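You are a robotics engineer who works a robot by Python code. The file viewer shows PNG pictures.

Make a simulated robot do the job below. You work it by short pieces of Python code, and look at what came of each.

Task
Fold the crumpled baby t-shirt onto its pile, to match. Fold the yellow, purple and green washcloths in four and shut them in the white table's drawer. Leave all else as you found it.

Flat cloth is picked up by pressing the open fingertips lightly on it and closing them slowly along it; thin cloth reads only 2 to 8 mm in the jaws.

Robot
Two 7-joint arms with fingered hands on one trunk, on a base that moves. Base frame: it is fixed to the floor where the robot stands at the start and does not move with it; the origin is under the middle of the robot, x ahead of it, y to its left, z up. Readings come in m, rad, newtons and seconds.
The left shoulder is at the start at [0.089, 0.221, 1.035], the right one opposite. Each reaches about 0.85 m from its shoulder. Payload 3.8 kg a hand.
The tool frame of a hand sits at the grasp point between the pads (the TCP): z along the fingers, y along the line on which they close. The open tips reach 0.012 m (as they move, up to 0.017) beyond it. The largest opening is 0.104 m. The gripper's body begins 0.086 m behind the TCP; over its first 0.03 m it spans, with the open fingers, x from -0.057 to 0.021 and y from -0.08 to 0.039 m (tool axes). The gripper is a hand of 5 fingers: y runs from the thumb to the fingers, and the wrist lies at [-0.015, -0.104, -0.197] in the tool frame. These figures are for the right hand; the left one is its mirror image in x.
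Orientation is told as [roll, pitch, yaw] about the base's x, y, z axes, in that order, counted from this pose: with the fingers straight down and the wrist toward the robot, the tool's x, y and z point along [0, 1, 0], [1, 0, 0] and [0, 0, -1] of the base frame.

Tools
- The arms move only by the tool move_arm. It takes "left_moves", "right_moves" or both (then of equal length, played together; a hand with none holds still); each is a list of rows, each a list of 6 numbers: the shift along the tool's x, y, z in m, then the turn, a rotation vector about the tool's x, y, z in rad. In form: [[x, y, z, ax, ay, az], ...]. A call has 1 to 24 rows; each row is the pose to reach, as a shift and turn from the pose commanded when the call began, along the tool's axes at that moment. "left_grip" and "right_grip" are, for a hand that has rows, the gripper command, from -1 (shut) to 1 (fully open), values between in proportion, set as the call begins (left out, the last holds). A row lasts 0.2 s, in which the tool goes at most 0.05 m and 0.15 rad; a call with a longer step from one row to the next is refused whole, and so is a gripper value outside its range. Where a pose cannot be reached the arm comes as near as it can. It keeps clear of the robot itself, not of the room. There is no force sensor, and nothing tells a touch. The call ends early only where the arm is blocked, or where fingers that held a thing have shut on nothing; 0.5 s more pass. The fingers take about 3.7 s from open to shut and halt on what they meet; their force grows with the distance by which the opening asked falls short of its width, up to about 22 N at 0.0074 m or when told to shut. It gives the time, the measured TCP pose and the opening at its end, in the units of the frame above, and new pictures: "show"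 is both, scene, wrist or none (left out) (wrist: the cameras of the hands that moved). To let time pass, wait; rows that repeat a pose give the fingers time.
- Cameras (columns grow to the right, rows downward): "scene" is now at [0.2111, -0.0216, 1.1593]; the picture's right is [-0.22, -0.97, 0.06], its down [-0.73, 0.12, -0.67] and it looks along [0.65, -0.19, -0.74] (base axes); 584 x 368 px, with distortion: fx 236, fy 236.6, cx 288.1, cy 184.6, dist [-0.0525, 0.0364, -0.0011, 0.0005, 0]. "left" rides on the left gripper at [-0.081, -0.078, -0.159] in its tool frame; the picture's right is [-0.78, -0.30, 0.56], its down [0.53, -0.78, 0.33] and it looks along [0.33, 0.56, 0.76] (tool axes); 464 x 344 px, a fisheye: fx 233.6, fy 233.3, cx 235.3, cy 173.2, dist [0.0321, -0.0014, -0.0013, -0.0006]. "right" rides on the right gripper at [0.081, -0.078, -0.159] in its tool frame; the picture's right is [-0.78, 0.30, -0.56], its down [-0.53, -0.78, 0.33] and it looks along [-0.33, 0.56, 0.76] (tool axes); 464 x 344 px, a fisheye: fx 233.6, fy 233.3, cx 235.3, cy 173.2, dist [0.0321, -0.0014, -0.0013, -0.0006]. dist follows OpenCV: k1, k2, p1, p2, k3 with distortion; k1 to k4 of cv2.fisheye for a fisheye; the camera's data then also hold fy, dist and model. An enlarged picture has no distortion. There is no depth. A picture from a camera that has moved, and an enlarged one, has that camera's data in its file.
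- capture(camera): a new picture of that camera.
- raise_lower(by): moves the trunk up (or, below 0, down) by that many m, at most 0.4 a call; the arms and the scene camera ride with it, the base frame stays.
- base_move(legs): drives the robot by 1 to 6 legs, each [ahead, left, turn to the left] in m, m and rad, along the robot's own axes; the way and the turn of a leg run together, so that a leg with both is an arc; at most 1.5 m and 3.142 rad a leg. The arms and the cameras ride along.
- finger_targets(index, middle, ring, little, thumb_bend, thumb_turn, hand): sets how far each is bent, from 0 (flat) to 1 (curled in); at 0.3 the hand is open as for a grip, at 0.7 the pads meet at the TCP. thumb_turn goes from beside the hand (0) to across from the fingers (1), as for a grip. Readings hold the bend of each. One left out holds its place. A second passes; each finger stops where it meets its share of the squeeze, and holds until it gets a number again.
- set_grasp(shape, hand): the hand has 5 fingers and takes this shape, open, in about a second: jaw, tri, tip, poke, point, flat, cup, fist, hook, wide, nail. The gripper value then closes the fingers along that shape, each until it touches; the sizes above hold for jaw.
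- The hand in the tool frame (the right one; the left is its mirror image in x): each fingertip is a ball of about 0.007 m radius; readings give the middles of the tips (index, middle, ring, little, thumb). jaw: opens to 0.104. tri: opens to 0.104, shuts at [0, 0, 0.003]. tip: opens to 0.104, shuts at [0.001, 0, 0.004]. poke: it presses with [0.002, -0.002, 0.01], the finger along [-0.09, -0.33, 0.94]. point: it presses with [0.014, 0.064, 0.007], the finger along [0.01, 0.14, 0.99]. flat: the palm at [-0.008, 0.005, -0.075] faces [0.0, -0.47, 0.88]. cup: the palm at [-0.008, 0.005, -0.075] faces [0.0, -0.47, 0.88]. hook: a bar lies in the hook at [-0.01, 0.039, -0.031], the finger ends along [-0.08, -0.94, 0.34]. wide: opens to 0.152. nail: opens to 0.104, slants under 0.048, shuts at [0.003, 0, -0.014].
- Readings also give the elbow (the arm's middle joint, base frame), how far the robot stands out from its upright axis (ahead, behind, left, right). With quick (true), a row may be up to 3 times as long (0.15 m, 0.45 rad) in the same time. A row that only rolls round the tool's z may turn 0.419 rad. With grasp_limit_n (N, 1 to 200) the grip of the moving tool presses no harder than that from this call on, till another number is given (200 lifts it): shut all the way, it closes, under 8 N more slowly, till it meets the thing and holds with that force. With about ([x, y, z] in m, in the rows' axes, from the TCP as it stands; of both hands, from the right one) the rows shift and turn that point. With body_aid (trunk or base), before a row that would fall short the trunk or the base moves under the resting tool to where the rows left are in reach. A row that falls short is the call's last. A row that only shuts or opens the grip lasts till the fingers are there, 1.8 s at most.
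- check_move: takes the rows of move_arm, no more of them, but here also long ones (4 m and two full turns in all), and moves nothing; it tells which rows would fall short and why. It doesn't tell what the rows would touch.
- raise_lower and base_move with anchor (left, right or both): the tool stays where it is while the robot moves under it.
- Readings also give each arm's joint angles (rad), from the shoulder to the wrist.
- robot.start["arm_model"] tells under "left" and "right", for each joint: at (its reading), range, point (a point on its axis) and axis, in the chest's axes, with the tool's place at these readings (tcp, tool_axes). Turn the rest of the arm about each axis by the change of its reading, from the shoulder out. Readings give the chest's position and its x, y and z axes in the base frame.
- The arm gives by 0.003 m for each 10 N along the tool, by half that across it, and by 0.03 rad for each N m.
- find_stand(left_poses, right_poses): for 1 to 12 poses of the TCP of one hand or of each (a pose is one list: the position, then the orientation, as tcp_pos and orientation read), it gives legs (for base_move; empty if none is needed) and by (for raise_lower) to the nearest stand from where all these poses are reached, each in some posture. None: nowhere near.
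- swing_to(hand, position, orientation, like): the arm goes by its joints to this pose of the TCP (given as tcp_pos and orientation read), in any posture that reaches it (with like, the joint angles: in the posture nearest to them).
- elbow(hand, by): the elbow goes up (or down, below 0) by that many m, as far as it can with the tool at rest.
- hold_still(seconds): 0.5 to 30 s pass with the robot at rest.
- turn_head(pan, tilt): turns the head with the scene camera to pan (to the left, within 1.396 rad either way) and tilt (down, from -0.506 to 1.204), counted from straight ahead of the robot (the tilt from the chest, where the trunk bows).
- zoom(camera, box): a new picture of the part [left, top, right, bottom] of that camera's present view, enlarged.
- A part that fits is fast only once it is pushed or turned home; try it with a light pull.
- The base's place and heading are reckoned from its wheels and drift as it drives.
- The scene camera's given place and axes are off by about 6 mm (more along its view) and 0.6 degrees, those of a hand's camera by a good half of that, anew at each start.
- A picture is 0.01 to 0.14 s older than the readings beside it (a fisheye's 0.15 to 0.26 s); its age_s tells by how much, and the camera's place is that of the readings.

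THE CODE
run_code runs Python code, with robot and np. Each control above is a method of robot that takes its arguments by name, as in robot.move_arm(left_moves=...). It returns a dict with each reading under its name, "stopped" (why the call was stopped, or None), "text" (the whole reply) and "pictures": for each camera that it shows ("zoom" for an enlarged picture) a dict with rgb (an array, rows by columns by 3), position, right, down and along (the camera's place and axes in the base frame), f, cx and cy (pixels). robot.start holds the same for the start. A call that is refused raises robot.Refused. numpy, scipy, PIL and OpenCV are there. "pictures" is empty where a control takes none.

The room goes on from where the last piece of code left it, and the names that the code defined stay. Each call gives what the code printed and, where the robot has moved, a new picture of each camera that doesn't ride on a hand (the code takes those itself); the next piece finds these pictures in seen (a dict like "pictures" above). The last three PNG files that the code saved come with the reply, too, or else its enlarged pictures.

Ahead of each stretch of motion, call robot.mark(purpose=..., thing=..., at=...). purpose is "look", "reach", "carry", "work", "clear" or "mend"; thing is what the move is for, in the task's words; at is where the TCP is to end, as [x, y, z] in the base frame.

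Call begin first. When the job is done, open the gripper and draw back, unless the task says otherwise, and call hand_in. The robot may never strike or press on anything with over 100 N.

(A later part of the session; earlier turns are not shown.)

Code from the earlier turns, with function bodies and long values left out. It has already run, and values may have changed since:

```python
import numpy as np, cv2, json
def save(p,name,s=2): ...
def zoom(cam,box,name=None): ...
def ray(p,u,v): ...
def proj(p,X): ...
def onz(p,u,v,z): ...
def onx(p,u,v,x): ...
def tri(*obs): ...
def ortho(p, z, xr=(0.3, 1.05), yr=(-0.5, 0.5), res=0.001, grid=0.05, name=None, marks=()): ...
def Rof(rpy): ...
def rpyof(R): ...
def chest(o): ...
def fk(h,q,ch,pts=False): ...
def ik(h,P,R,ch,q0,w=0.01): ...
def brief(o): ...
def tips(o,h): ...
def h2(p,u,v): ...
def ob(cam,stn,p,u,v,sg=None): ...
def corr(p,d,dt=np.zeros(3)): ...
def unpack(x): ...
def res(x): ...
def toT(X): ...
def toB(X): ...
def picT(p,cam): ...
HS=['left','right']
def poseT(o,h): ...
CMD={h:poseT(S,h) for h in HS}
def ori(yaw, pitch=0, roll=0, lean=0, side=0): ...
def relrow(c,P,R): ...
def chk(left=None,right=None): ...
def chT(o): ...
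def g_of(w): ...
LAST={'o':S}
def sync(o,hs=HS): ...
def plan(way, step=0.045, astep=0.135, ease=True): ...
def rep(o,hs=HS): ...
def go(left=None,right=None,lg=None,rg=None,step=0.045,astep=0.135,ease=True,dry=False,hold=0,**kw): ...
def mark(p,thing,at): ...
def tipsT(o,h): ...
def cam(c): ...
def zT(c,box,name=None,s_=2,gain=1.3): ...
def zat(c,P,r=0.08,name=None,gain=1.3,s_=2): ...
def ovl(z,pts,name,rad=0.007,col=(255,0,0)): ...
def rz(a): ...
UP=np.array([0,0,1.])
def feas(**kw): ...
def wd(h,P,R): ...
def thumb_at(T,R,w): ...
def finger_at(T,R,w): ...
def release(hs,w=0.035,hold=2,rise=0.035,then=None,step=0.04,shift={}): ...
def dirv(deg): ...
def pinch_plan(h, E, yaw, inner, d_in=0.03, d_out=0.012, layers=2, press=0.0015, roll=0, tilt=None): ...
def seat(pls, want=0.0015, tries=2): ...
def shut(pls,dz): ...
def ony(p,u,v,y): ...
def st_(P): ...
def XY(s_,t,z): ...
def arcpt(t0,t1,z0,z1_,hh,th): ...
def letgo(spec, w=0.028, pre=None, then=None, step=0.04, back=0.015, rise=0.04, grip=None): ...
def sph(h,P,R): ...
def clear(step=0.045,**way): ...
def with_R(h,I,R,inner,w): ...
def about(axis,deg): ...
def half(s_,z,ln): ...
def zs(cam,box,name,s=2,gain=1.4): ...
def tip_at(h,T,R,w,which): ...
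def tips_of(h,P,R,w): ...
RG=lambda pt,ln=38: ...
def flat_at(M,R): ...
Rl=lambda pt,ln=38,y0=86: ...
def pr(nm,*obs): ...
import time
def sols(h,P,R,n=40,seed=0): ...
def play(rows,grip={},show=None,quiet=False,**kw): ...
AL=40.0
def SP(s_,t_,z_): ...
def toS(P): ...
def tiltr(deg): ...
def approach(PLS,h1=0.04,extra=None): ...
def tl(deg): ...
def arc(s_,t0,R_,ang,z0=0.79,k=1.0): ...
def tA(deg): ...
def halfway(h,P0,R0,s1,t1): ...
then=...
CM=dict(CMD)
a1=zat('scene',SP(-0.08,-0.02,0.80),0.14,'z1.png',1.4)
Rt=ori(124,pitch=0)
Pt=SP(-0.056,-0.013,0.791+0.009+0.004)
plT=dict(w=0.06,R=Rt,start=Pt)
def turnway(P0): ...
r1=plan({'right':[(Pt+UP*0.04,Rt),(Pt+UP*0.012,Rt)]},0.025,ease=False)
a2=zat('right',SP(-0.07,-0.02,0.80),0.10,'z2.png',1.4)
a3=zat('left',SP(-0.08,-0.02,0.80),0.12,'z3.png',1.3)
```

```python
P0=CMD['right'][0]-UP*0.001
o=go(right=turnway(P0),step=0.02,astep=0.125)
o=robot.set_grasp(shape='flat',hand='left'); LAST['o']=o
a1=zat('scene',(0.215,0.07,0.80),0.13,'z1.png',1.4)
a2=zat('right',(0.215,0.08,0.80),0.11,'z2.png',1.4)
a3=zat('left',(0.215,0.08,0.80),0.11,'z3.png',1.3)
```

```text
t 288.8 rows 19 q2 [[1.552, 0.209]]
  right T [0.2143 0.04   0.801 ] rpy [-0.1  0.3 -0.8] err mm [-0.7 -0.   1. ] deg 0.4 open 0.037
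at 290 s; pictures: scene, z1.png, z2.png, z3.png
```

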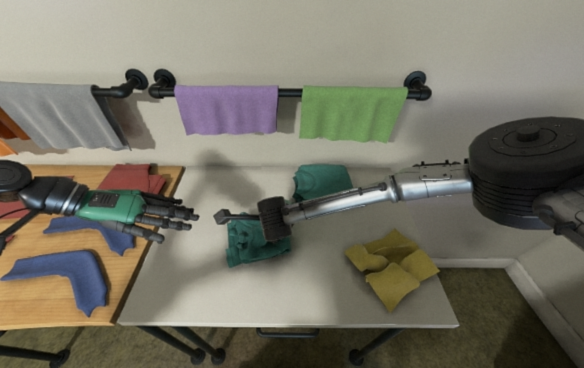

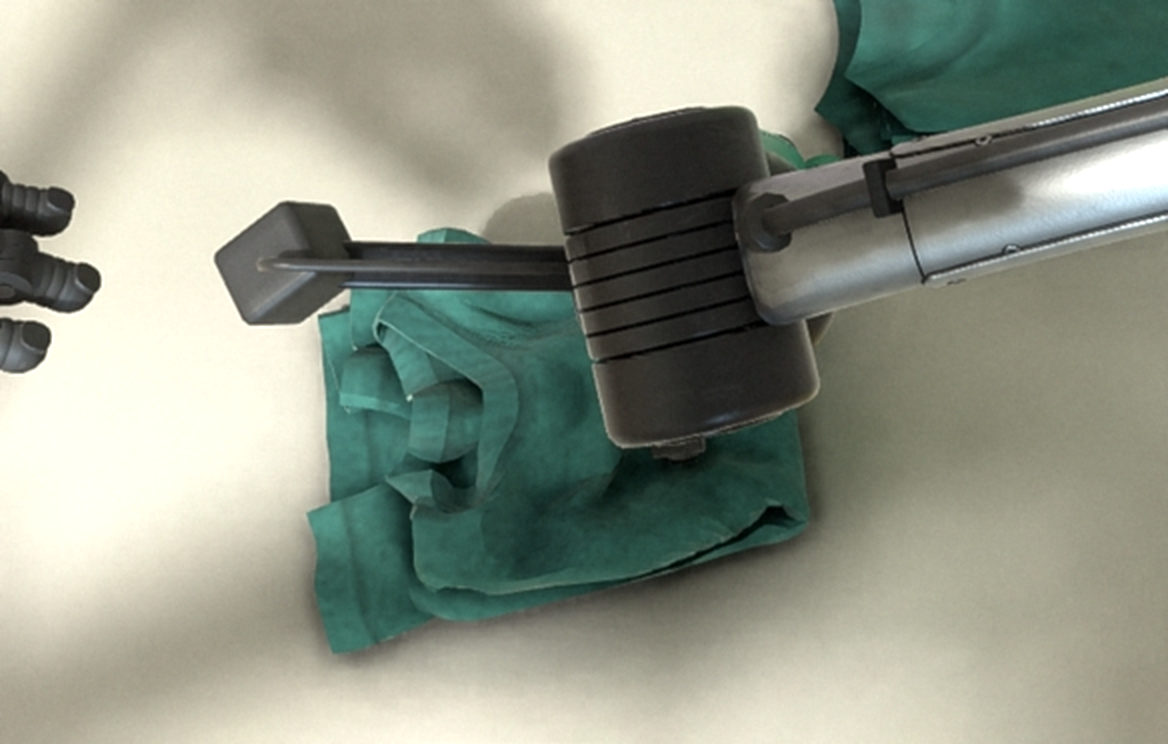

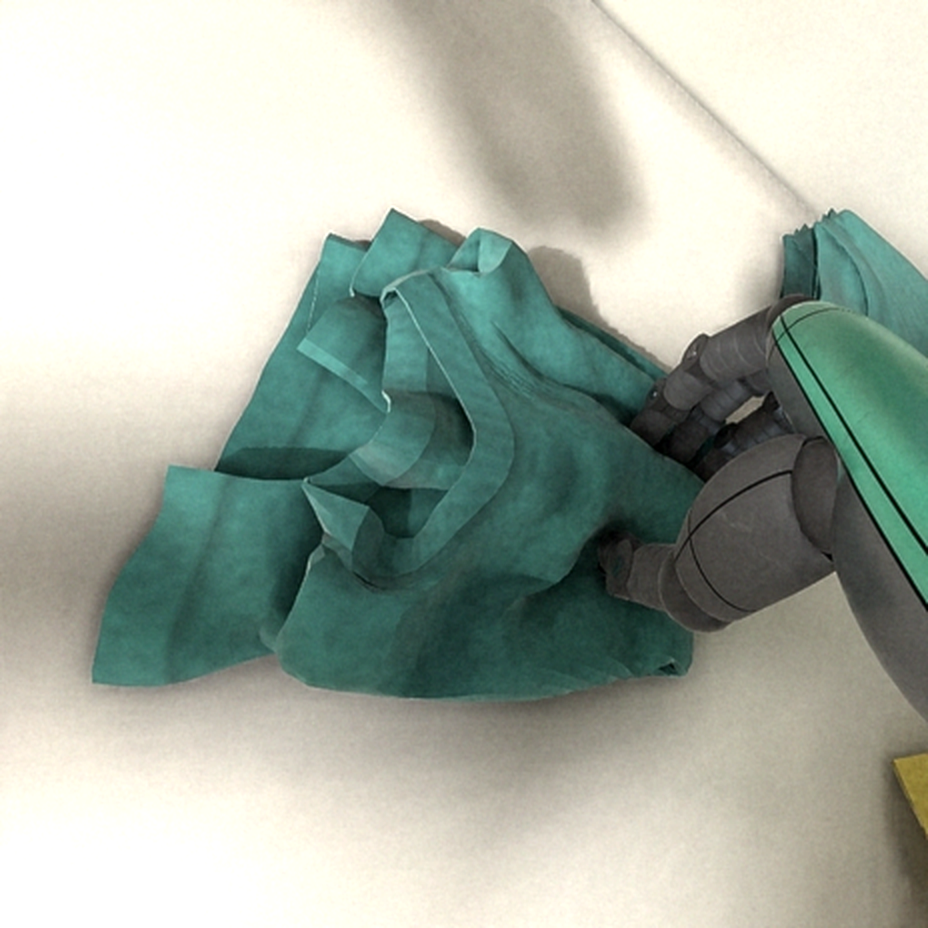

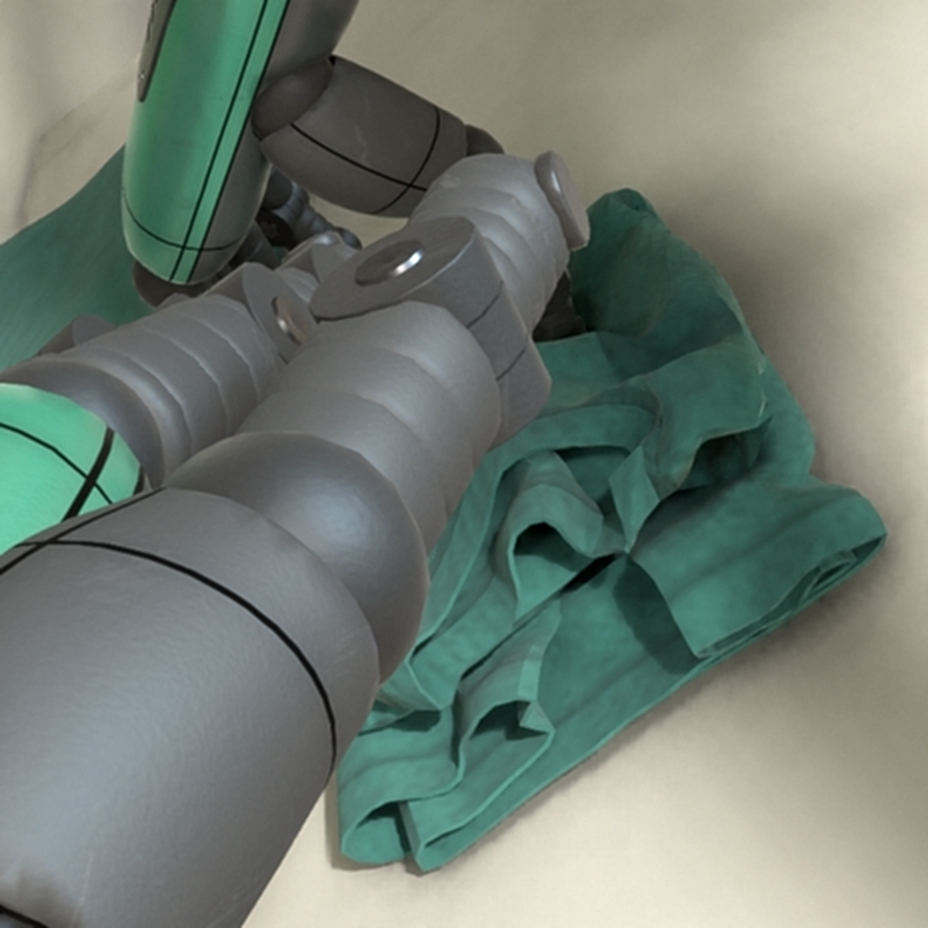

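```python
for uv in ((335,655),(318,315),(808,535),(800,420),(440,620),(620,590)): print(uv,onz(a1,*uv,0.79).round(3))
P0,R0=CMD['right']
Rs=lambda pt,ax=8: rz(ax)@ori(86,pitch=pt,lean=38)
way=[(P0+UP*0.02,R0),((0.215,0.02,0.86),ori(35,pitch=-5,lean=12)),((0.215,-0.005,0.855),Rs(-11))]
clear(right=way); assert feas(right=way)
mark('reach','baby t-shirt',(0.22,0.015,0.80))
o=go(right=way,rg=0.034,step=0.03)
a1=zat('scene',(0.215,0.07,0.80),0.13,'z1.png',1.4)
a2=zat('right',(0.215,0.03,0.80),0.09,'z2.png',1.4)
```

```text
(335, 655) [0.117 0.143 0.79 ]
(318, 315) [0.245 0.172 0.79 ]
(808, 535) [ 0.159 -0.006  0.79 ]
(800, 420) [ 0.203 -0.003  0.79 ]
(440, 620) [0.129 0.112 0.79 ]
(620, 590) [0.14  0.055 0.79 ]
hands 0.094 0 [1, 5] rail/cloths (0.136, 4, 9) table (0.051, 0, 9) rows 16
t 293.9 rows 16 q2 [[1.552, 0.77]]
  right T [ 0.2149 -0.0055  0.8547] rpy [-39.  -10.9 102. ] err mm [-0.1 -0.5 -0.3] deg 0.4 open 0.0347
at 294 s; pictures: scene, z1.png, z2.png
```

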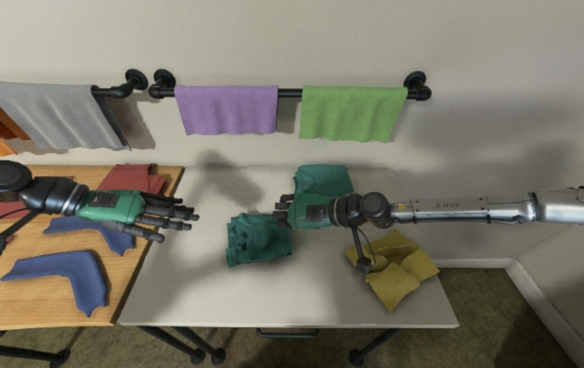

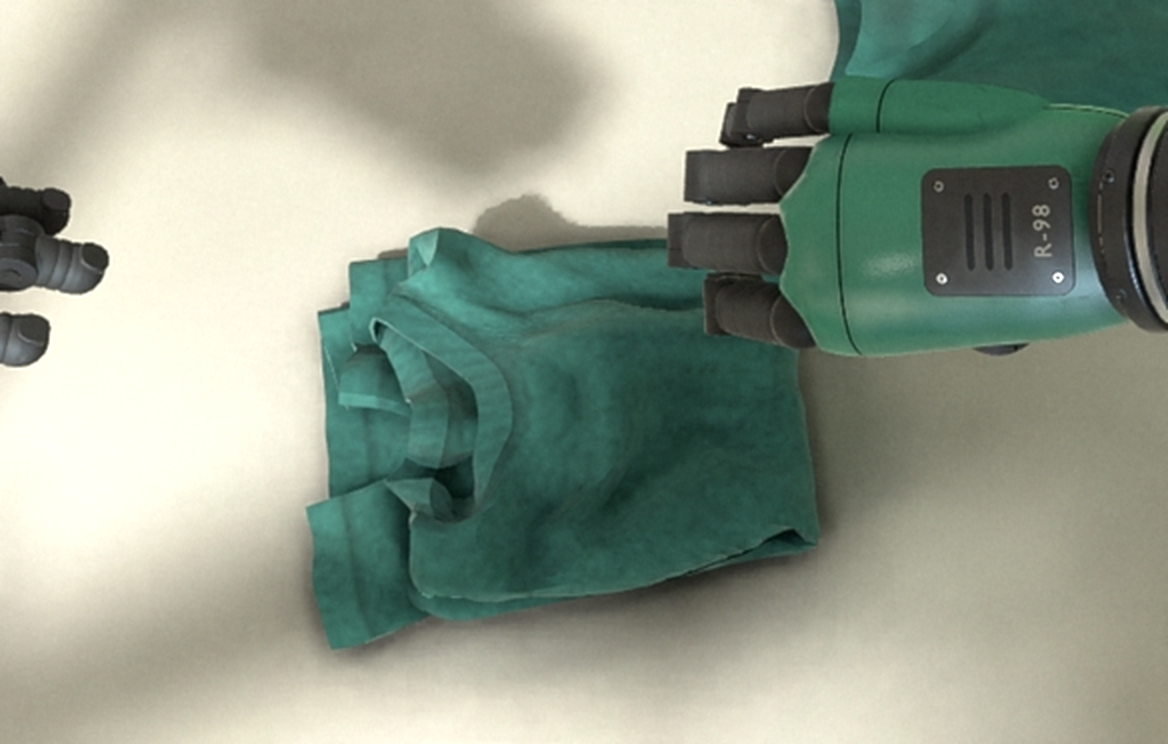

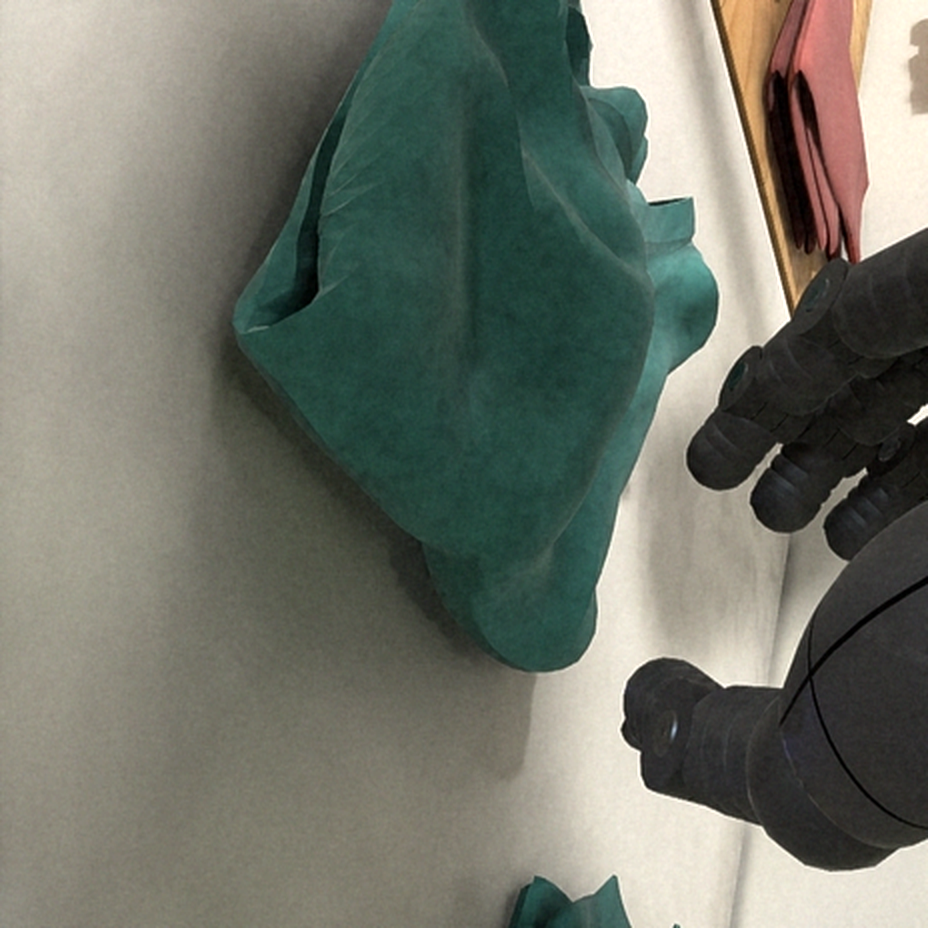

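```python
for uv in ((235,330),(330,455),(420,545),(480,635),(540,670)): print(uv,onz(a2,*uv,0.79).round(3))
for uv in ((817,545),(800,400),(660,240),(350,263),(320,313),(335,648)): print(uv,onz(a1,*uv,0.792).round(3))
```

```text
(235, 330) [ 0.15  -0.011  0.79 ]
(330, 455) [ 0.18  -0.008  0.79 ]
(420, 545) [ 0.212 -0.001  0.79 ]
(480, 635) [0.244 0.001 0.79 ]
(540, 670) [0.273 0.012 0.79 ]
(817, 545) [ 0.154 -0.009  0.792]
(800, 400) [ 0.208 -0.003  0.792]
(660, 240) [0.277 0.049 0.792]
(350, 263) [0.265 0.163 0.792]
(320, 313) [0.243 0.17  0.792]
(335, 648) [0.118 0.142 0.792]
at 294 s; pictures: none, as the robot has not moved
```

```python
I_=np.array([0.207,0.036,0.7955]); w0=0.034
ws=[max(0,w0-0.0056*i) for i in range(0,10)]; pts_=[-11,-12,-13,-14.5,-16,-17.5,-19,-19,-19,-19]
seq=[(tip_at('right',I_,Rs(p_,9),max(w_,0.002),'index'),Rs(p_,9)) for w_,p_ in zip(ws,pts_)]
PLs=dict(w=w0,R=seq[0][1],start=seq[0][0],close=seq[1:]); print(tips_of('right',*seq[0],w0).round(3))
o=approach({'right':PLs},h1=0.035); dz=seat({'right':PLs},want=0.0015)
print(tipsT(LAST['o'],'right').round(3))
a2=zat('right',(0.215,0.02,0.80),0.06,'z2.png',1.5)
```

```text
[[ 0.207  0.036  0.796]
 [ 0.22   0.037  0.806]
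 [ 0.222 -0.011  0.791]]
hands 0.191 0 [1, 1] rail/cloths (0.184, 0, 9) table (0.035, 1, 15) rows 2
t 295.1 rows 4 q2 [[1.288, 0.698]]
  right T [0.2145 0.0122 0.7991] rpy [-38.9 -11.3 102.8] err mm [-0.2  0.5  1.6] deg 0.2 open 0.035
touch mm {'right': np.float64(1.6)} shift {'right': np.float64(0.1)}
[[ 0.207  0.036  0.797]
 [ 0.22   0.037  0.808]
 [ 0.231  0.037  0.82 ]
 [ 0.236  0.037  0.839]
 [ 0.222 -0.011  0.792]]
at 295 s; pictures: scene, z2.png
```

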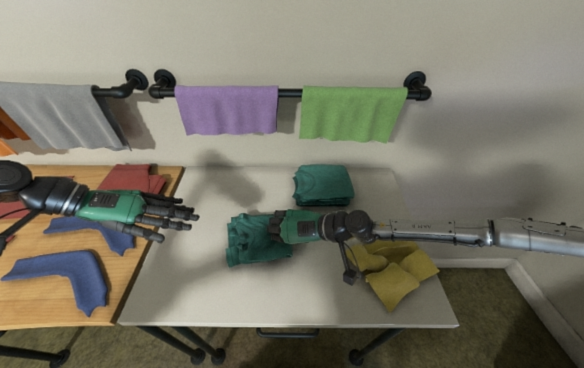

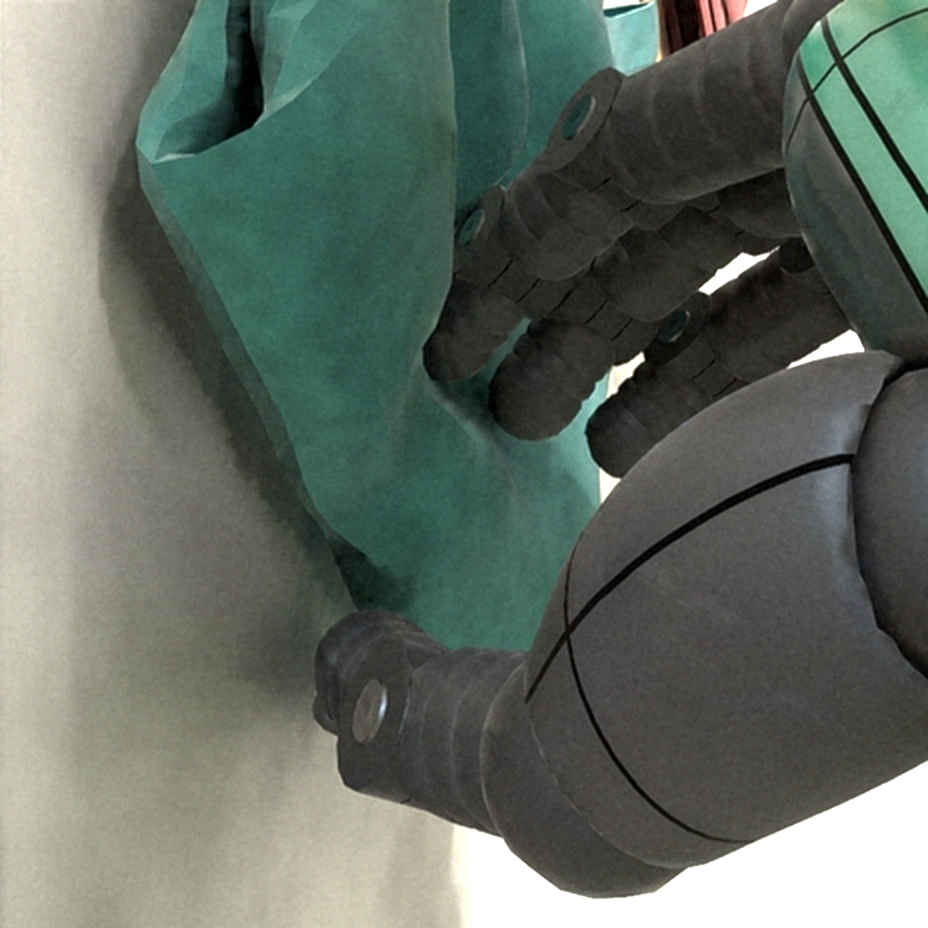

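```python
mark('work','baby t-shirt',(0.18,0.27,0.78))
o=shut({'right':PLs},dz)
P0,R0=CMD['right']; Rh=rz(-9)@R0; Ph=P0+np.array([0.004,-0.006,0.003])
Rf2=ori(-88,pitch=-20)
wayL=[flat_at((0.175,0.15,0.885),ori(-85,pitch=-15)),flat_at((0.183,0.075,0.86),Rf2)]
wayR=[(P0+np.array([0.002,-0.003,0.003]),rz(-5)@R0),(Ph,Rh)]
st1=[flat_at((0.183,0.060,0.83),Rf2),flat_at((0.183,0.062,0.806),Rf2),flat_at((0.183,0.076,0.803),Rf2),flat_at((0.182,0.12,0.802),Rf2),flat_at((0.181,0.162,0.801),Rf2),flat_at((0.183,0.177,0.816),Rf2),flat_at((0.20,0.18,0.85),Rf2)]
assert feas(left=wayL+st1)
r1=plan({'left':wayL,'right':wayR},0.04); CM=dict(CMD); CMD['left']=wayL[-1]; r2=plan({'left':st1},0.018,ease=False); CMD.update(CM)
o=play({'left':r1['left']+r2['left'],'right':r1['right']+[wayR[-1]]*len(r2['left'])})
a1=zat('scene',(0.215,0.07,0.80),0.13,'z1.png',1.4)
a2=zat('right',(0.205,0.07,0.80),0.10,'z2.png',1.4)
```

```text
t 297.3 rows 9 q2 [[1.019, 0.703]]
  right T [0.212  0.0266 0.8021] rpy [-40.3 -17.4 108.1] err mm [-0.  -0.4  2.4] deg 0.3 open 0.0
right [ 0.0069  0.0067  0.0054 -0.0121  0.0036  0.0045  0.0004 -0.0097  0.0029]
t 301.9 rows 19 q2 [[0.394, 0.665], [1.068, 0.728]]
  left T [0.1868 0.2722 0.7955] rpy [  0.1 -19.9 -87.9] err mm [ 0.  -0.2  0.5] deg 0.2 open 0.0
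  right T [0.2159 0.0211 0.8032] rpy [-40.  -17.6  98.9] err mm [-0.1  0.1  0.5] deg 0.3 open 0.0
at 302 s; pictures: scene, z1.png, z2.png
```

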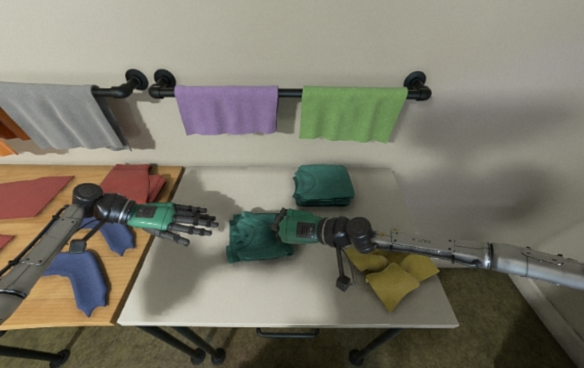

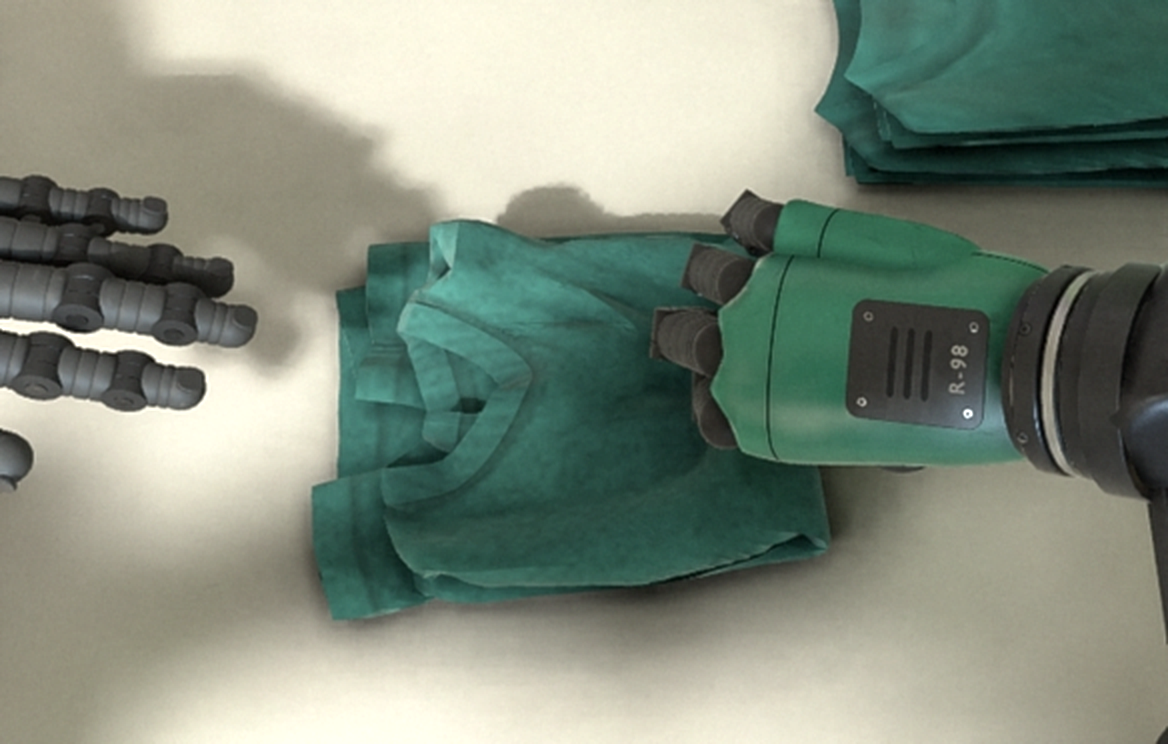

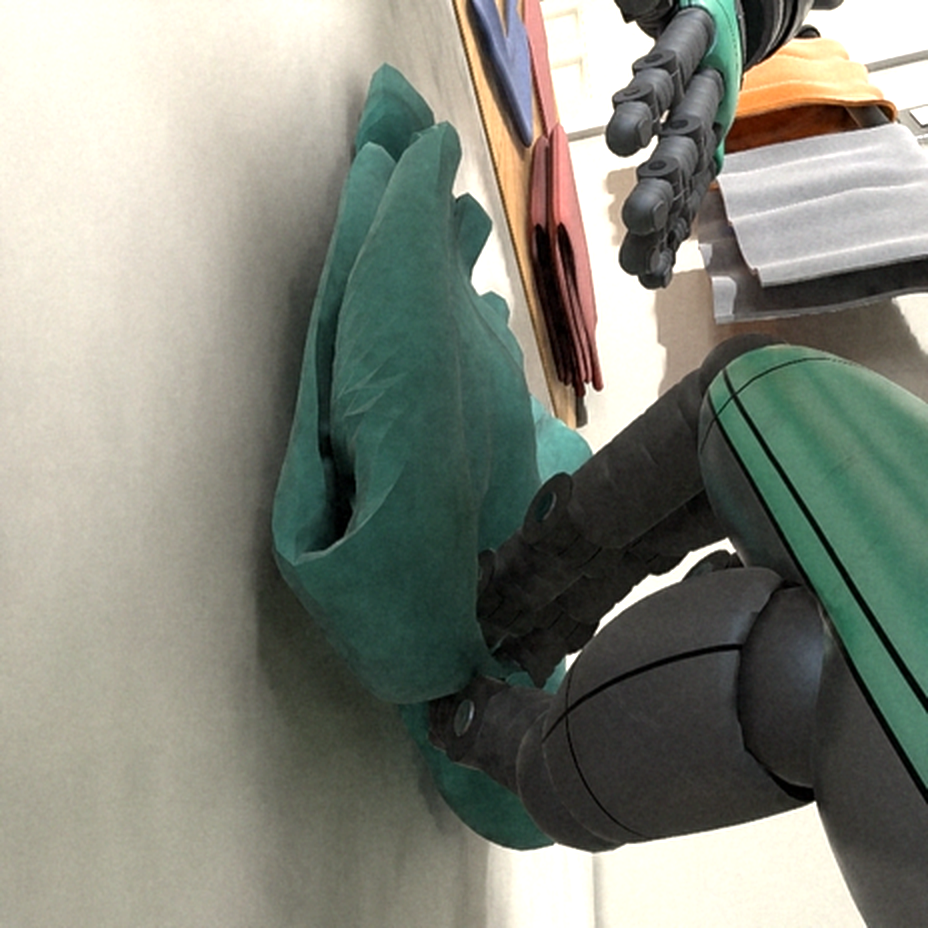

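```python
Rf=ori(-90,pitch=-20); Rf3=ori(-90,pitch=-25)
wayL=[flat_at((0.235,0.14,0.86),Rf),flat_at((0.255,0.088,0.86),Rf)]
st=[flat_at((0.256,0.076,0.83),Rf),flat_at((0.257,0.076,0.806),Rf),flat_at((0.257,0.088,0.802),Rf),flat_at((0.258,0.125,0.801),Rf),flat_at((0.258,0.165,0.800),Rf),flat_at((0.255,0.178,0.816),Rf),flat_at((0.235,0.16,0.85),Rf)]
pat=[flat_at((0.17,0.09,0.85),Rf3),flat_at((0.16,0.06,0.825),Rf3),flat_at((0.16,0.06,0.797),Rf3)]
up=[flat_at((0.16,0.06,0.83),Rf3),flat_at((0.18,0.12,0.875),Rf),flat_at((0.20,0.12,0.93),ori(-90,pitch=-5))]
print([wd('left',*w) for w in wayL+st+pat+up]); assert feas(left=wayL+st+pat+up)
CM=dict(CMD); rows=[]
for seg,stp in ((wayL,0.04),(st,0.018),(pat[:2],0.035),(pat[2:],0.012)):
    rows+=plan({'left':seg},stp,ease=False)['left']; CMD['left']=seg[-1]
CMD.update(CM)
mark('work','baby t-shirt',pat[-1][0])
o=play({'left':rows})
print(tipsT(o,'left').round(3))
o=go(left=up,step=0.035)
a1=zat('scene',(0.215,0.07,0.80),0.13,'z1.png',1.4)
a2=zat('right',(0.205,0.07,0.80),0.10,'z2.png',1.4)
a3=zat('left',(0.205,0.10,0.80),0.10,'z3.png',1.4)
```

```text
[0.558, 0.561, 0.574, 0.587, 0.591, 0.601, 0.614, 0.608, 0.57, 0.509, 0.509, 0.526, 0.506, 0.5, 0.465]
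t 307.0 rows 23 q2 [[0.258, 0.489]]
  left T [0.1499 0.1472 0.7349] rpy [  0.3 -25.5 -90. ] err mm [-0.1 -0.4  0.8] deg 0.6 open 0.0
[[0.138 0.071 0.798]
 [0.161 0.06  0.798]
 [0.182 0.069 0.795]
 [0.203 0.095 0.797]
 [0.108 0.116 0.802]]
t 309.1 rows 7 q2 [[0.513, 0.74]]
  left T [0.1902 0.2242 0.9017] rpy [  0.2  -5.2 -90.1] err mm [0.2 0.3 0.9] deg 0.3 open 0.0
at 309 s; pictures: scene, z1.png, z2.png, z3.png
```

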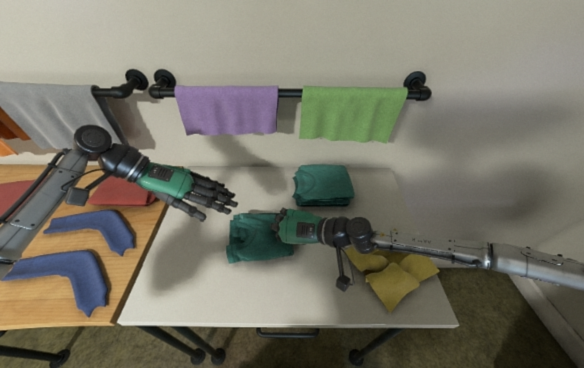

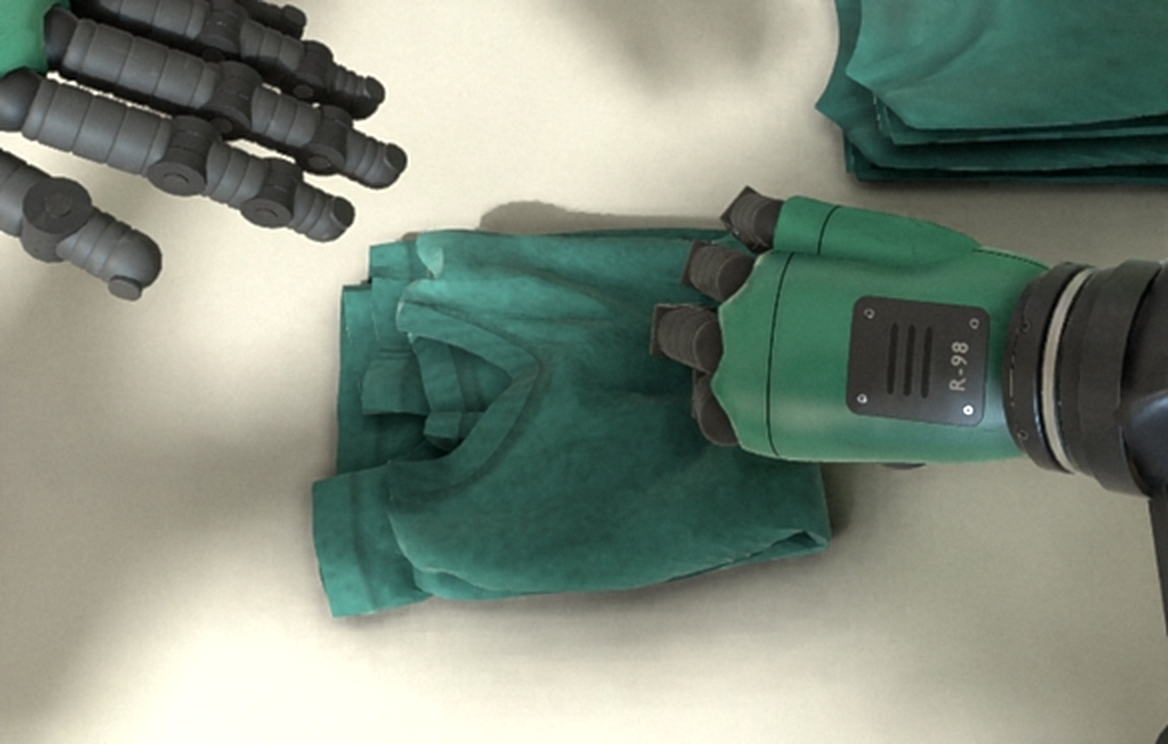

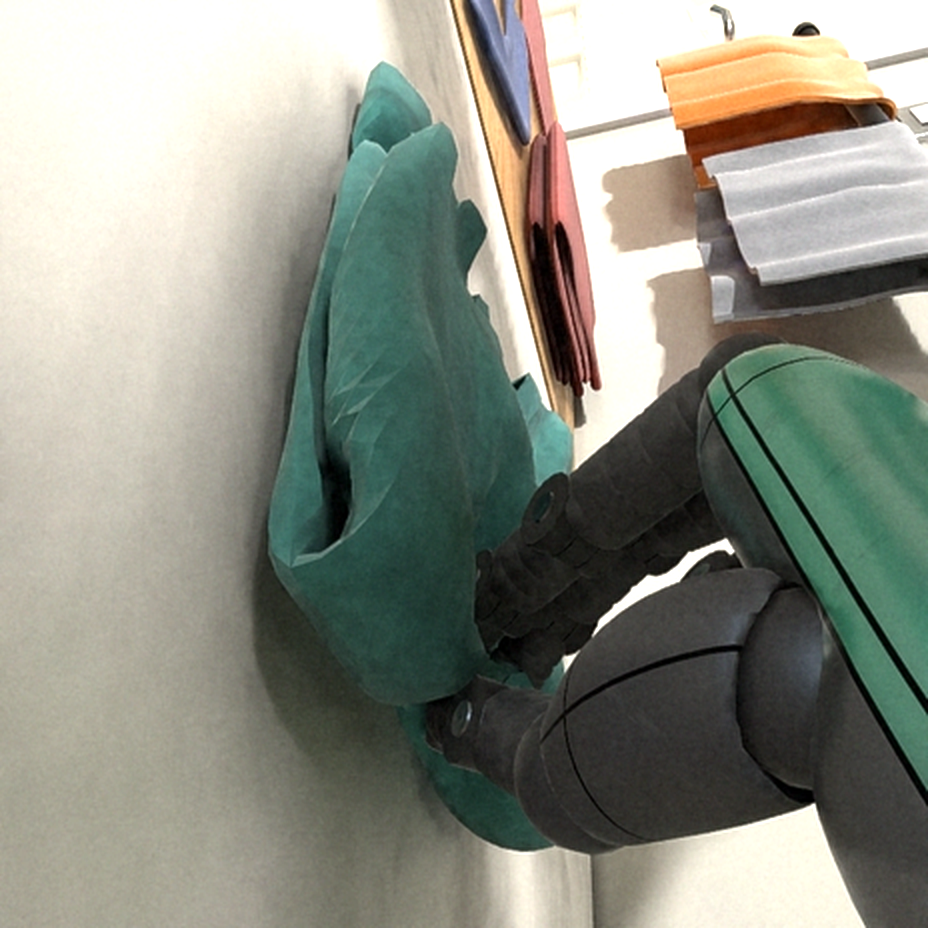

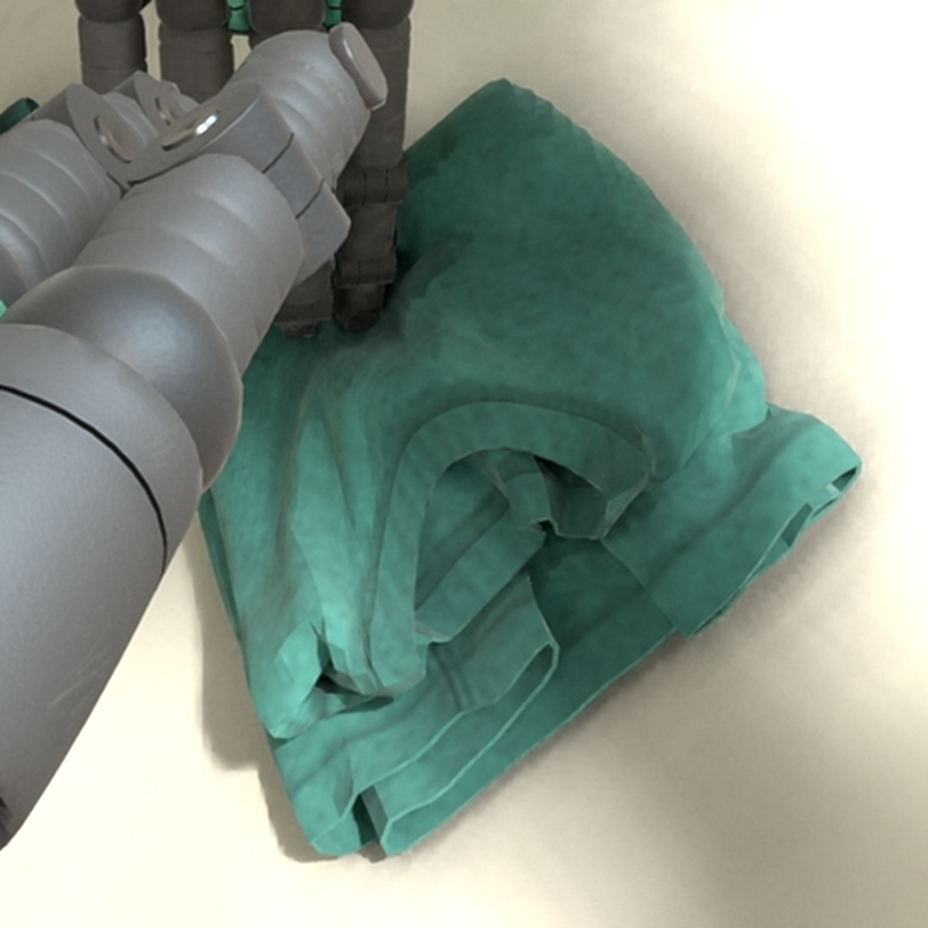

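```python
for uv in ((388,855),(480,785),(570,720),(672,635),(860,468)): print('hem',uv,onz(a3,*uv,0.786).round(3))
print('back collar',pr('',(a3,545,530),(a1,425,437)),pr('',(a3,425,640),(a1,400,330)),'flap corner',pr('',(a3,690,635),(a1,313,483)),pr('',(a3,557,650),(a1,363,412)))
for uv in ((830,548),(333,616),(372,246),(700,230),(560,597)): print(uv,onz(a1,*uv,0.79).round(3))
pz=zat('scene',(0.385,-0.1,0.81),0.11,'z1.png',1.7)
```

```text
hem (388, 855) [0.258 0.168 0.786]
hem (480, 785) [0.231 0.165 0.786]
hem (570, 720) [0.207 0.162 0.786]
hem (672, 635) [0.179 0.157 0.786]
hem (860, 468) [0.13  0.147 0.786]
 [0.192 0.124 0.795] [0.9 0.9]
 [0.226 0.137 0.805] [1.5 1.5]
 [0.176 0.161 0.789] [0.8 0.8]
 [0.203 0.149 0.791] [0.5 0.5]
back collar [0.1918 0.1245 0.7953] [0.2257 0.1374 0.8048] flap corner [0.1757 0.1612 0.7893] [0.2026 0.1486 0.7907]
(830, 548) [ 0.154 -0.013  0.79 ]
(333, 616) [0.129 0.146 0.79 ]
(372, 246) [0.275 0.157 0.79 ]
(700, 230) [0.283 0.035 0.79 ]
(560, 597) [0.136 0.074 0.79 ]
at 309 s; pictures: z1.png
```

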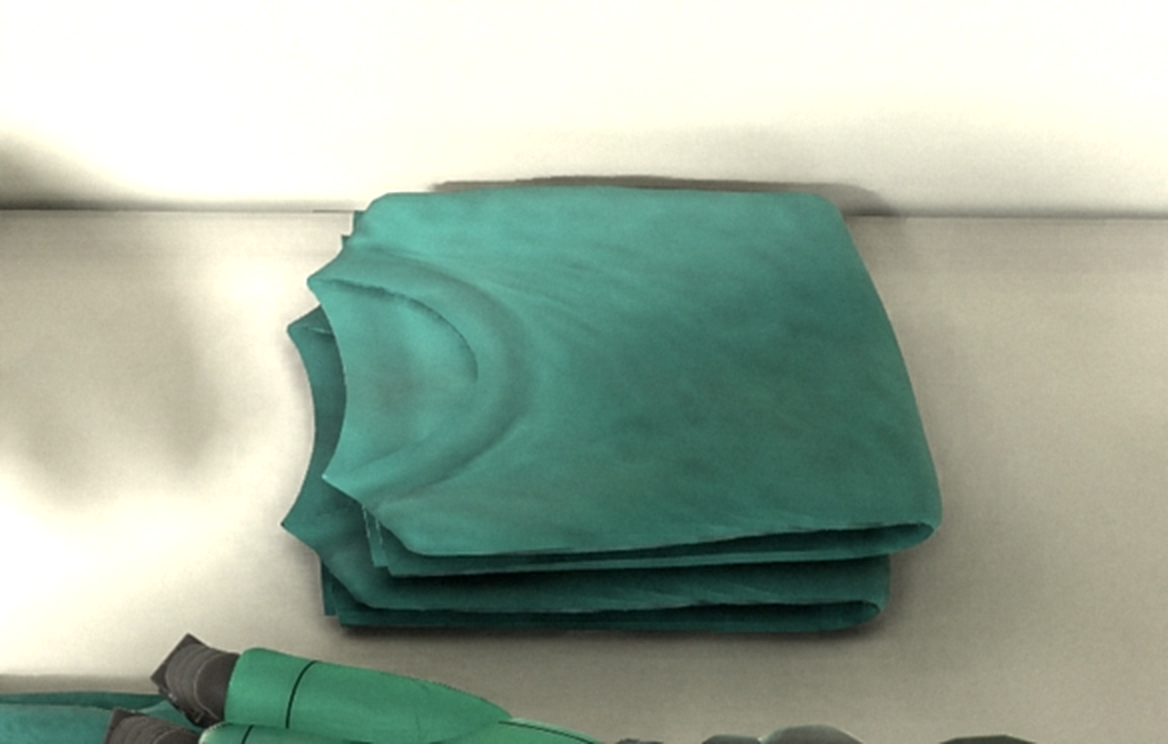

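```python
for uv in ((410,552),(940,520),(385,195),(830,197),(323,478),(308,283)): print('pile top',onz(pz,*uv,0.818).round(3))
for uv in ((343,628),(870,628),(325,612)): print('pile bottom',onz(pz,*uv,0.785).round(3))
RsL=lambda pt,ax=6: rz(ax)@ori(-86,pitch=pt,lean=38)
IL=np.array([0.199,0.127,0.789+0.003-0.001]); w0=0.031
ws=[max(0,w0-0.0056*i) for i in range(0,9)]; ptl=[-8,-9,-10,-11.5,-13,-14.5,-16,-16,-16]
seqL=[(tip_at('left',IL,RsL(p_),max(w_,0.002),'index'),RsL(p_)) for w_,p_ in zip(ws,ptl)]
PLl=dict(w=w0,R=seqL[0][1],start=seqL[0][0],close=seqL[1:]); print(tips_of('left',*seqL[0],w0).round(3),tips_of('left',*seqL[-1],0).round(3))
mark('reach','baby t-shirt',seqL[0][0])
o=robot.set_grasp(shape='jaw',hand='left'); LAST['o']=o
way=[(seqL[0][0]+np.array([-0.005,0.02,0.065]),seqL[0][1]),(seqL[0][0]+UP*0.035,seqL[0][1])]
clear(left=way+[seqL[0]]); assert feas(left=way+[seqL[0],seqL[-1]])
o=go(left=way,lg=w0,step=0.012,astep=0.065)
print(o['left_opening'])
```

```text
pile top [ 0.311 -0.043  0.818]
pile top [ 0.324 -0.191  0.818]
pile top [ 0.459 -0.042  0.818]
pile top [ 0.459 -0.182  0.818]
pile top [ 0.338 -0.02   0.818]
pile top [ 0.418 -0.017  0.818]
pile bottom [ 0.311 -0.026  0.785]
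pile bottom [ 0.312 -0.176  0.785]
pile bottom [ 0.317 -0.021  0.785]
[[0.199 0.127 0.791]
 [0.212 0.13  0.801]
 [0.2   0.173 0.788]] [[0.199 0.128 0.791]
 [0.212 0.131 0.801]
 [0.203 0.144 0.791]]
hands 0.031 6 [1, 1] rail/cloths (0.15, 0, 4) table (0.021, 7, 15) rows 8
t 313.5 rows 15 q2 [[-0.038, 0.628]]
  left T [0.1995 0.1505 0.8294] rpy [ 38.4  -8.8 -85.6] err mm [-0.  -0.4  0.1] deg 0.2 open 0.0316
0.0316
at 314 s; pictures: scene
```

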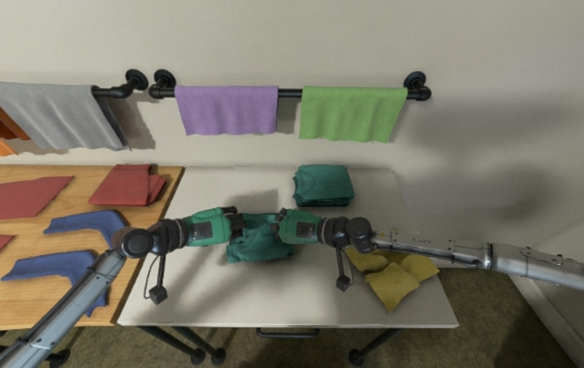

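```python
R_=seqL[0][1]; P_=seqL[0][0]
o=play({'left':[(P_+UP*0.018,R_),(P_+UP*0.006,R_),(P_,R_)]}); dz=seat({'left':PLl},want=0.002)
print(tipsT(LAST['o'],'left').round(3))
a3=zat('left',(0.20,0.145,0.795),0.06,'z3.png',1.4)
```

```text
t 314.5 rows 3 q2 [[-0.045, 0.607]]
  left T [0.1996 0.1508 0.7957] rpy [ 38.5  -8.8 -85.6] err mm [ 0.1 -0.   1.4] deg 0.2 open 0.0316
touch mm {'left': np.float64(1.4)} shift {'left': np.float64(-0.6)}
[[0.2   0.128 0.792]
 [0.213 0.13  0.803]
 [0.223 0.132 0.815]
 [0.227 0.134 0.835]
 [0.2   0.174 0.79 ]]
at 315 s; pictures: scene, z3.png
```

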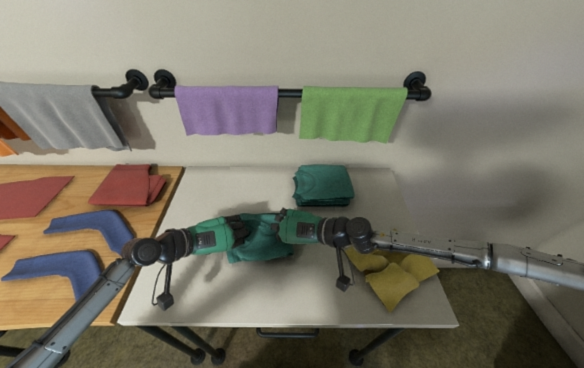

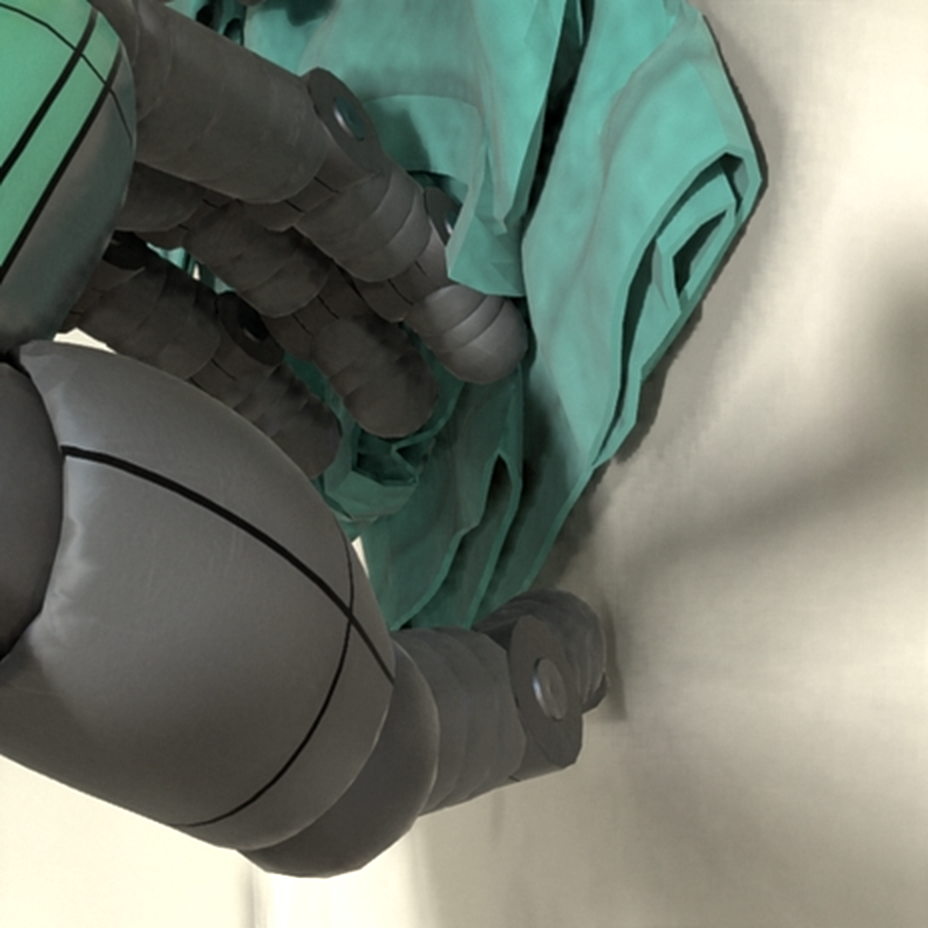

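```python
mark('carry','baby t-shirt',(0.386,-0.045,0.845))
o=shut({'left':PLl},dz)
PL,RL=CMD['left']; PR,RR=CMD['right']; print(PL.round(3),PR.round(3))
wl=[(np.array([PL[0],PL[1]+0.001,0.815]),RL),(np.array([0.215,PL[1]-0.004,0.862]),rz(-3)@RL)]
wr=[(np.array([PR[0],PR[1],0.815]),RR),(np.array([0.223,PR[1]-0.012,0.862]),RR)]
o=go(left=wl,right=wr,step=0.02); time.sleep(1.0)
a1=zat('scene',(0.22,0.07,0.85),0.12,'z1.png',1.4)
a2=zat('right',(0.215,0.07,0.84),0.10,'z2.png',1.4)
a3=zat('left',(0.215,0.07,0.84),0.10,'z3.png',1.4)
```

```text
t 316.6 rows 8 q2 [[-0.021, 0.588]]
  left T [0.2011 0.1361 0.7955] rpy [ 39.6 -14.8 -90.8] err mm [-0.1 -0.8  0.6] deg 0.3 open 0.0
left [-0.0037  0.0034  0.0036  0.0111  0.0033  0.0038  0.0012 -0.0083  0.0037]
[0.201 0.137 0.795] [0.216 0.021 0.803]
t 318.1 rows 5 q2 [[0.08, 0.637], [1.349, 0.799]]
  left T [0.2152 0.1325 0.8627] rpy [ 39.5 -14.9 -93.8] err mm [ 0.2 -0.5  0.7] deg 0.2 open 0.0
  right T [0.2229 0.0085 0.8616] rpy [-39.8 -17.4  99. ] err mm [-0.1 -0.4 -0.4] deg 0.3 open 0.0
at 319 s; pictures: scene, z1.png, z2.png, z3.png
```

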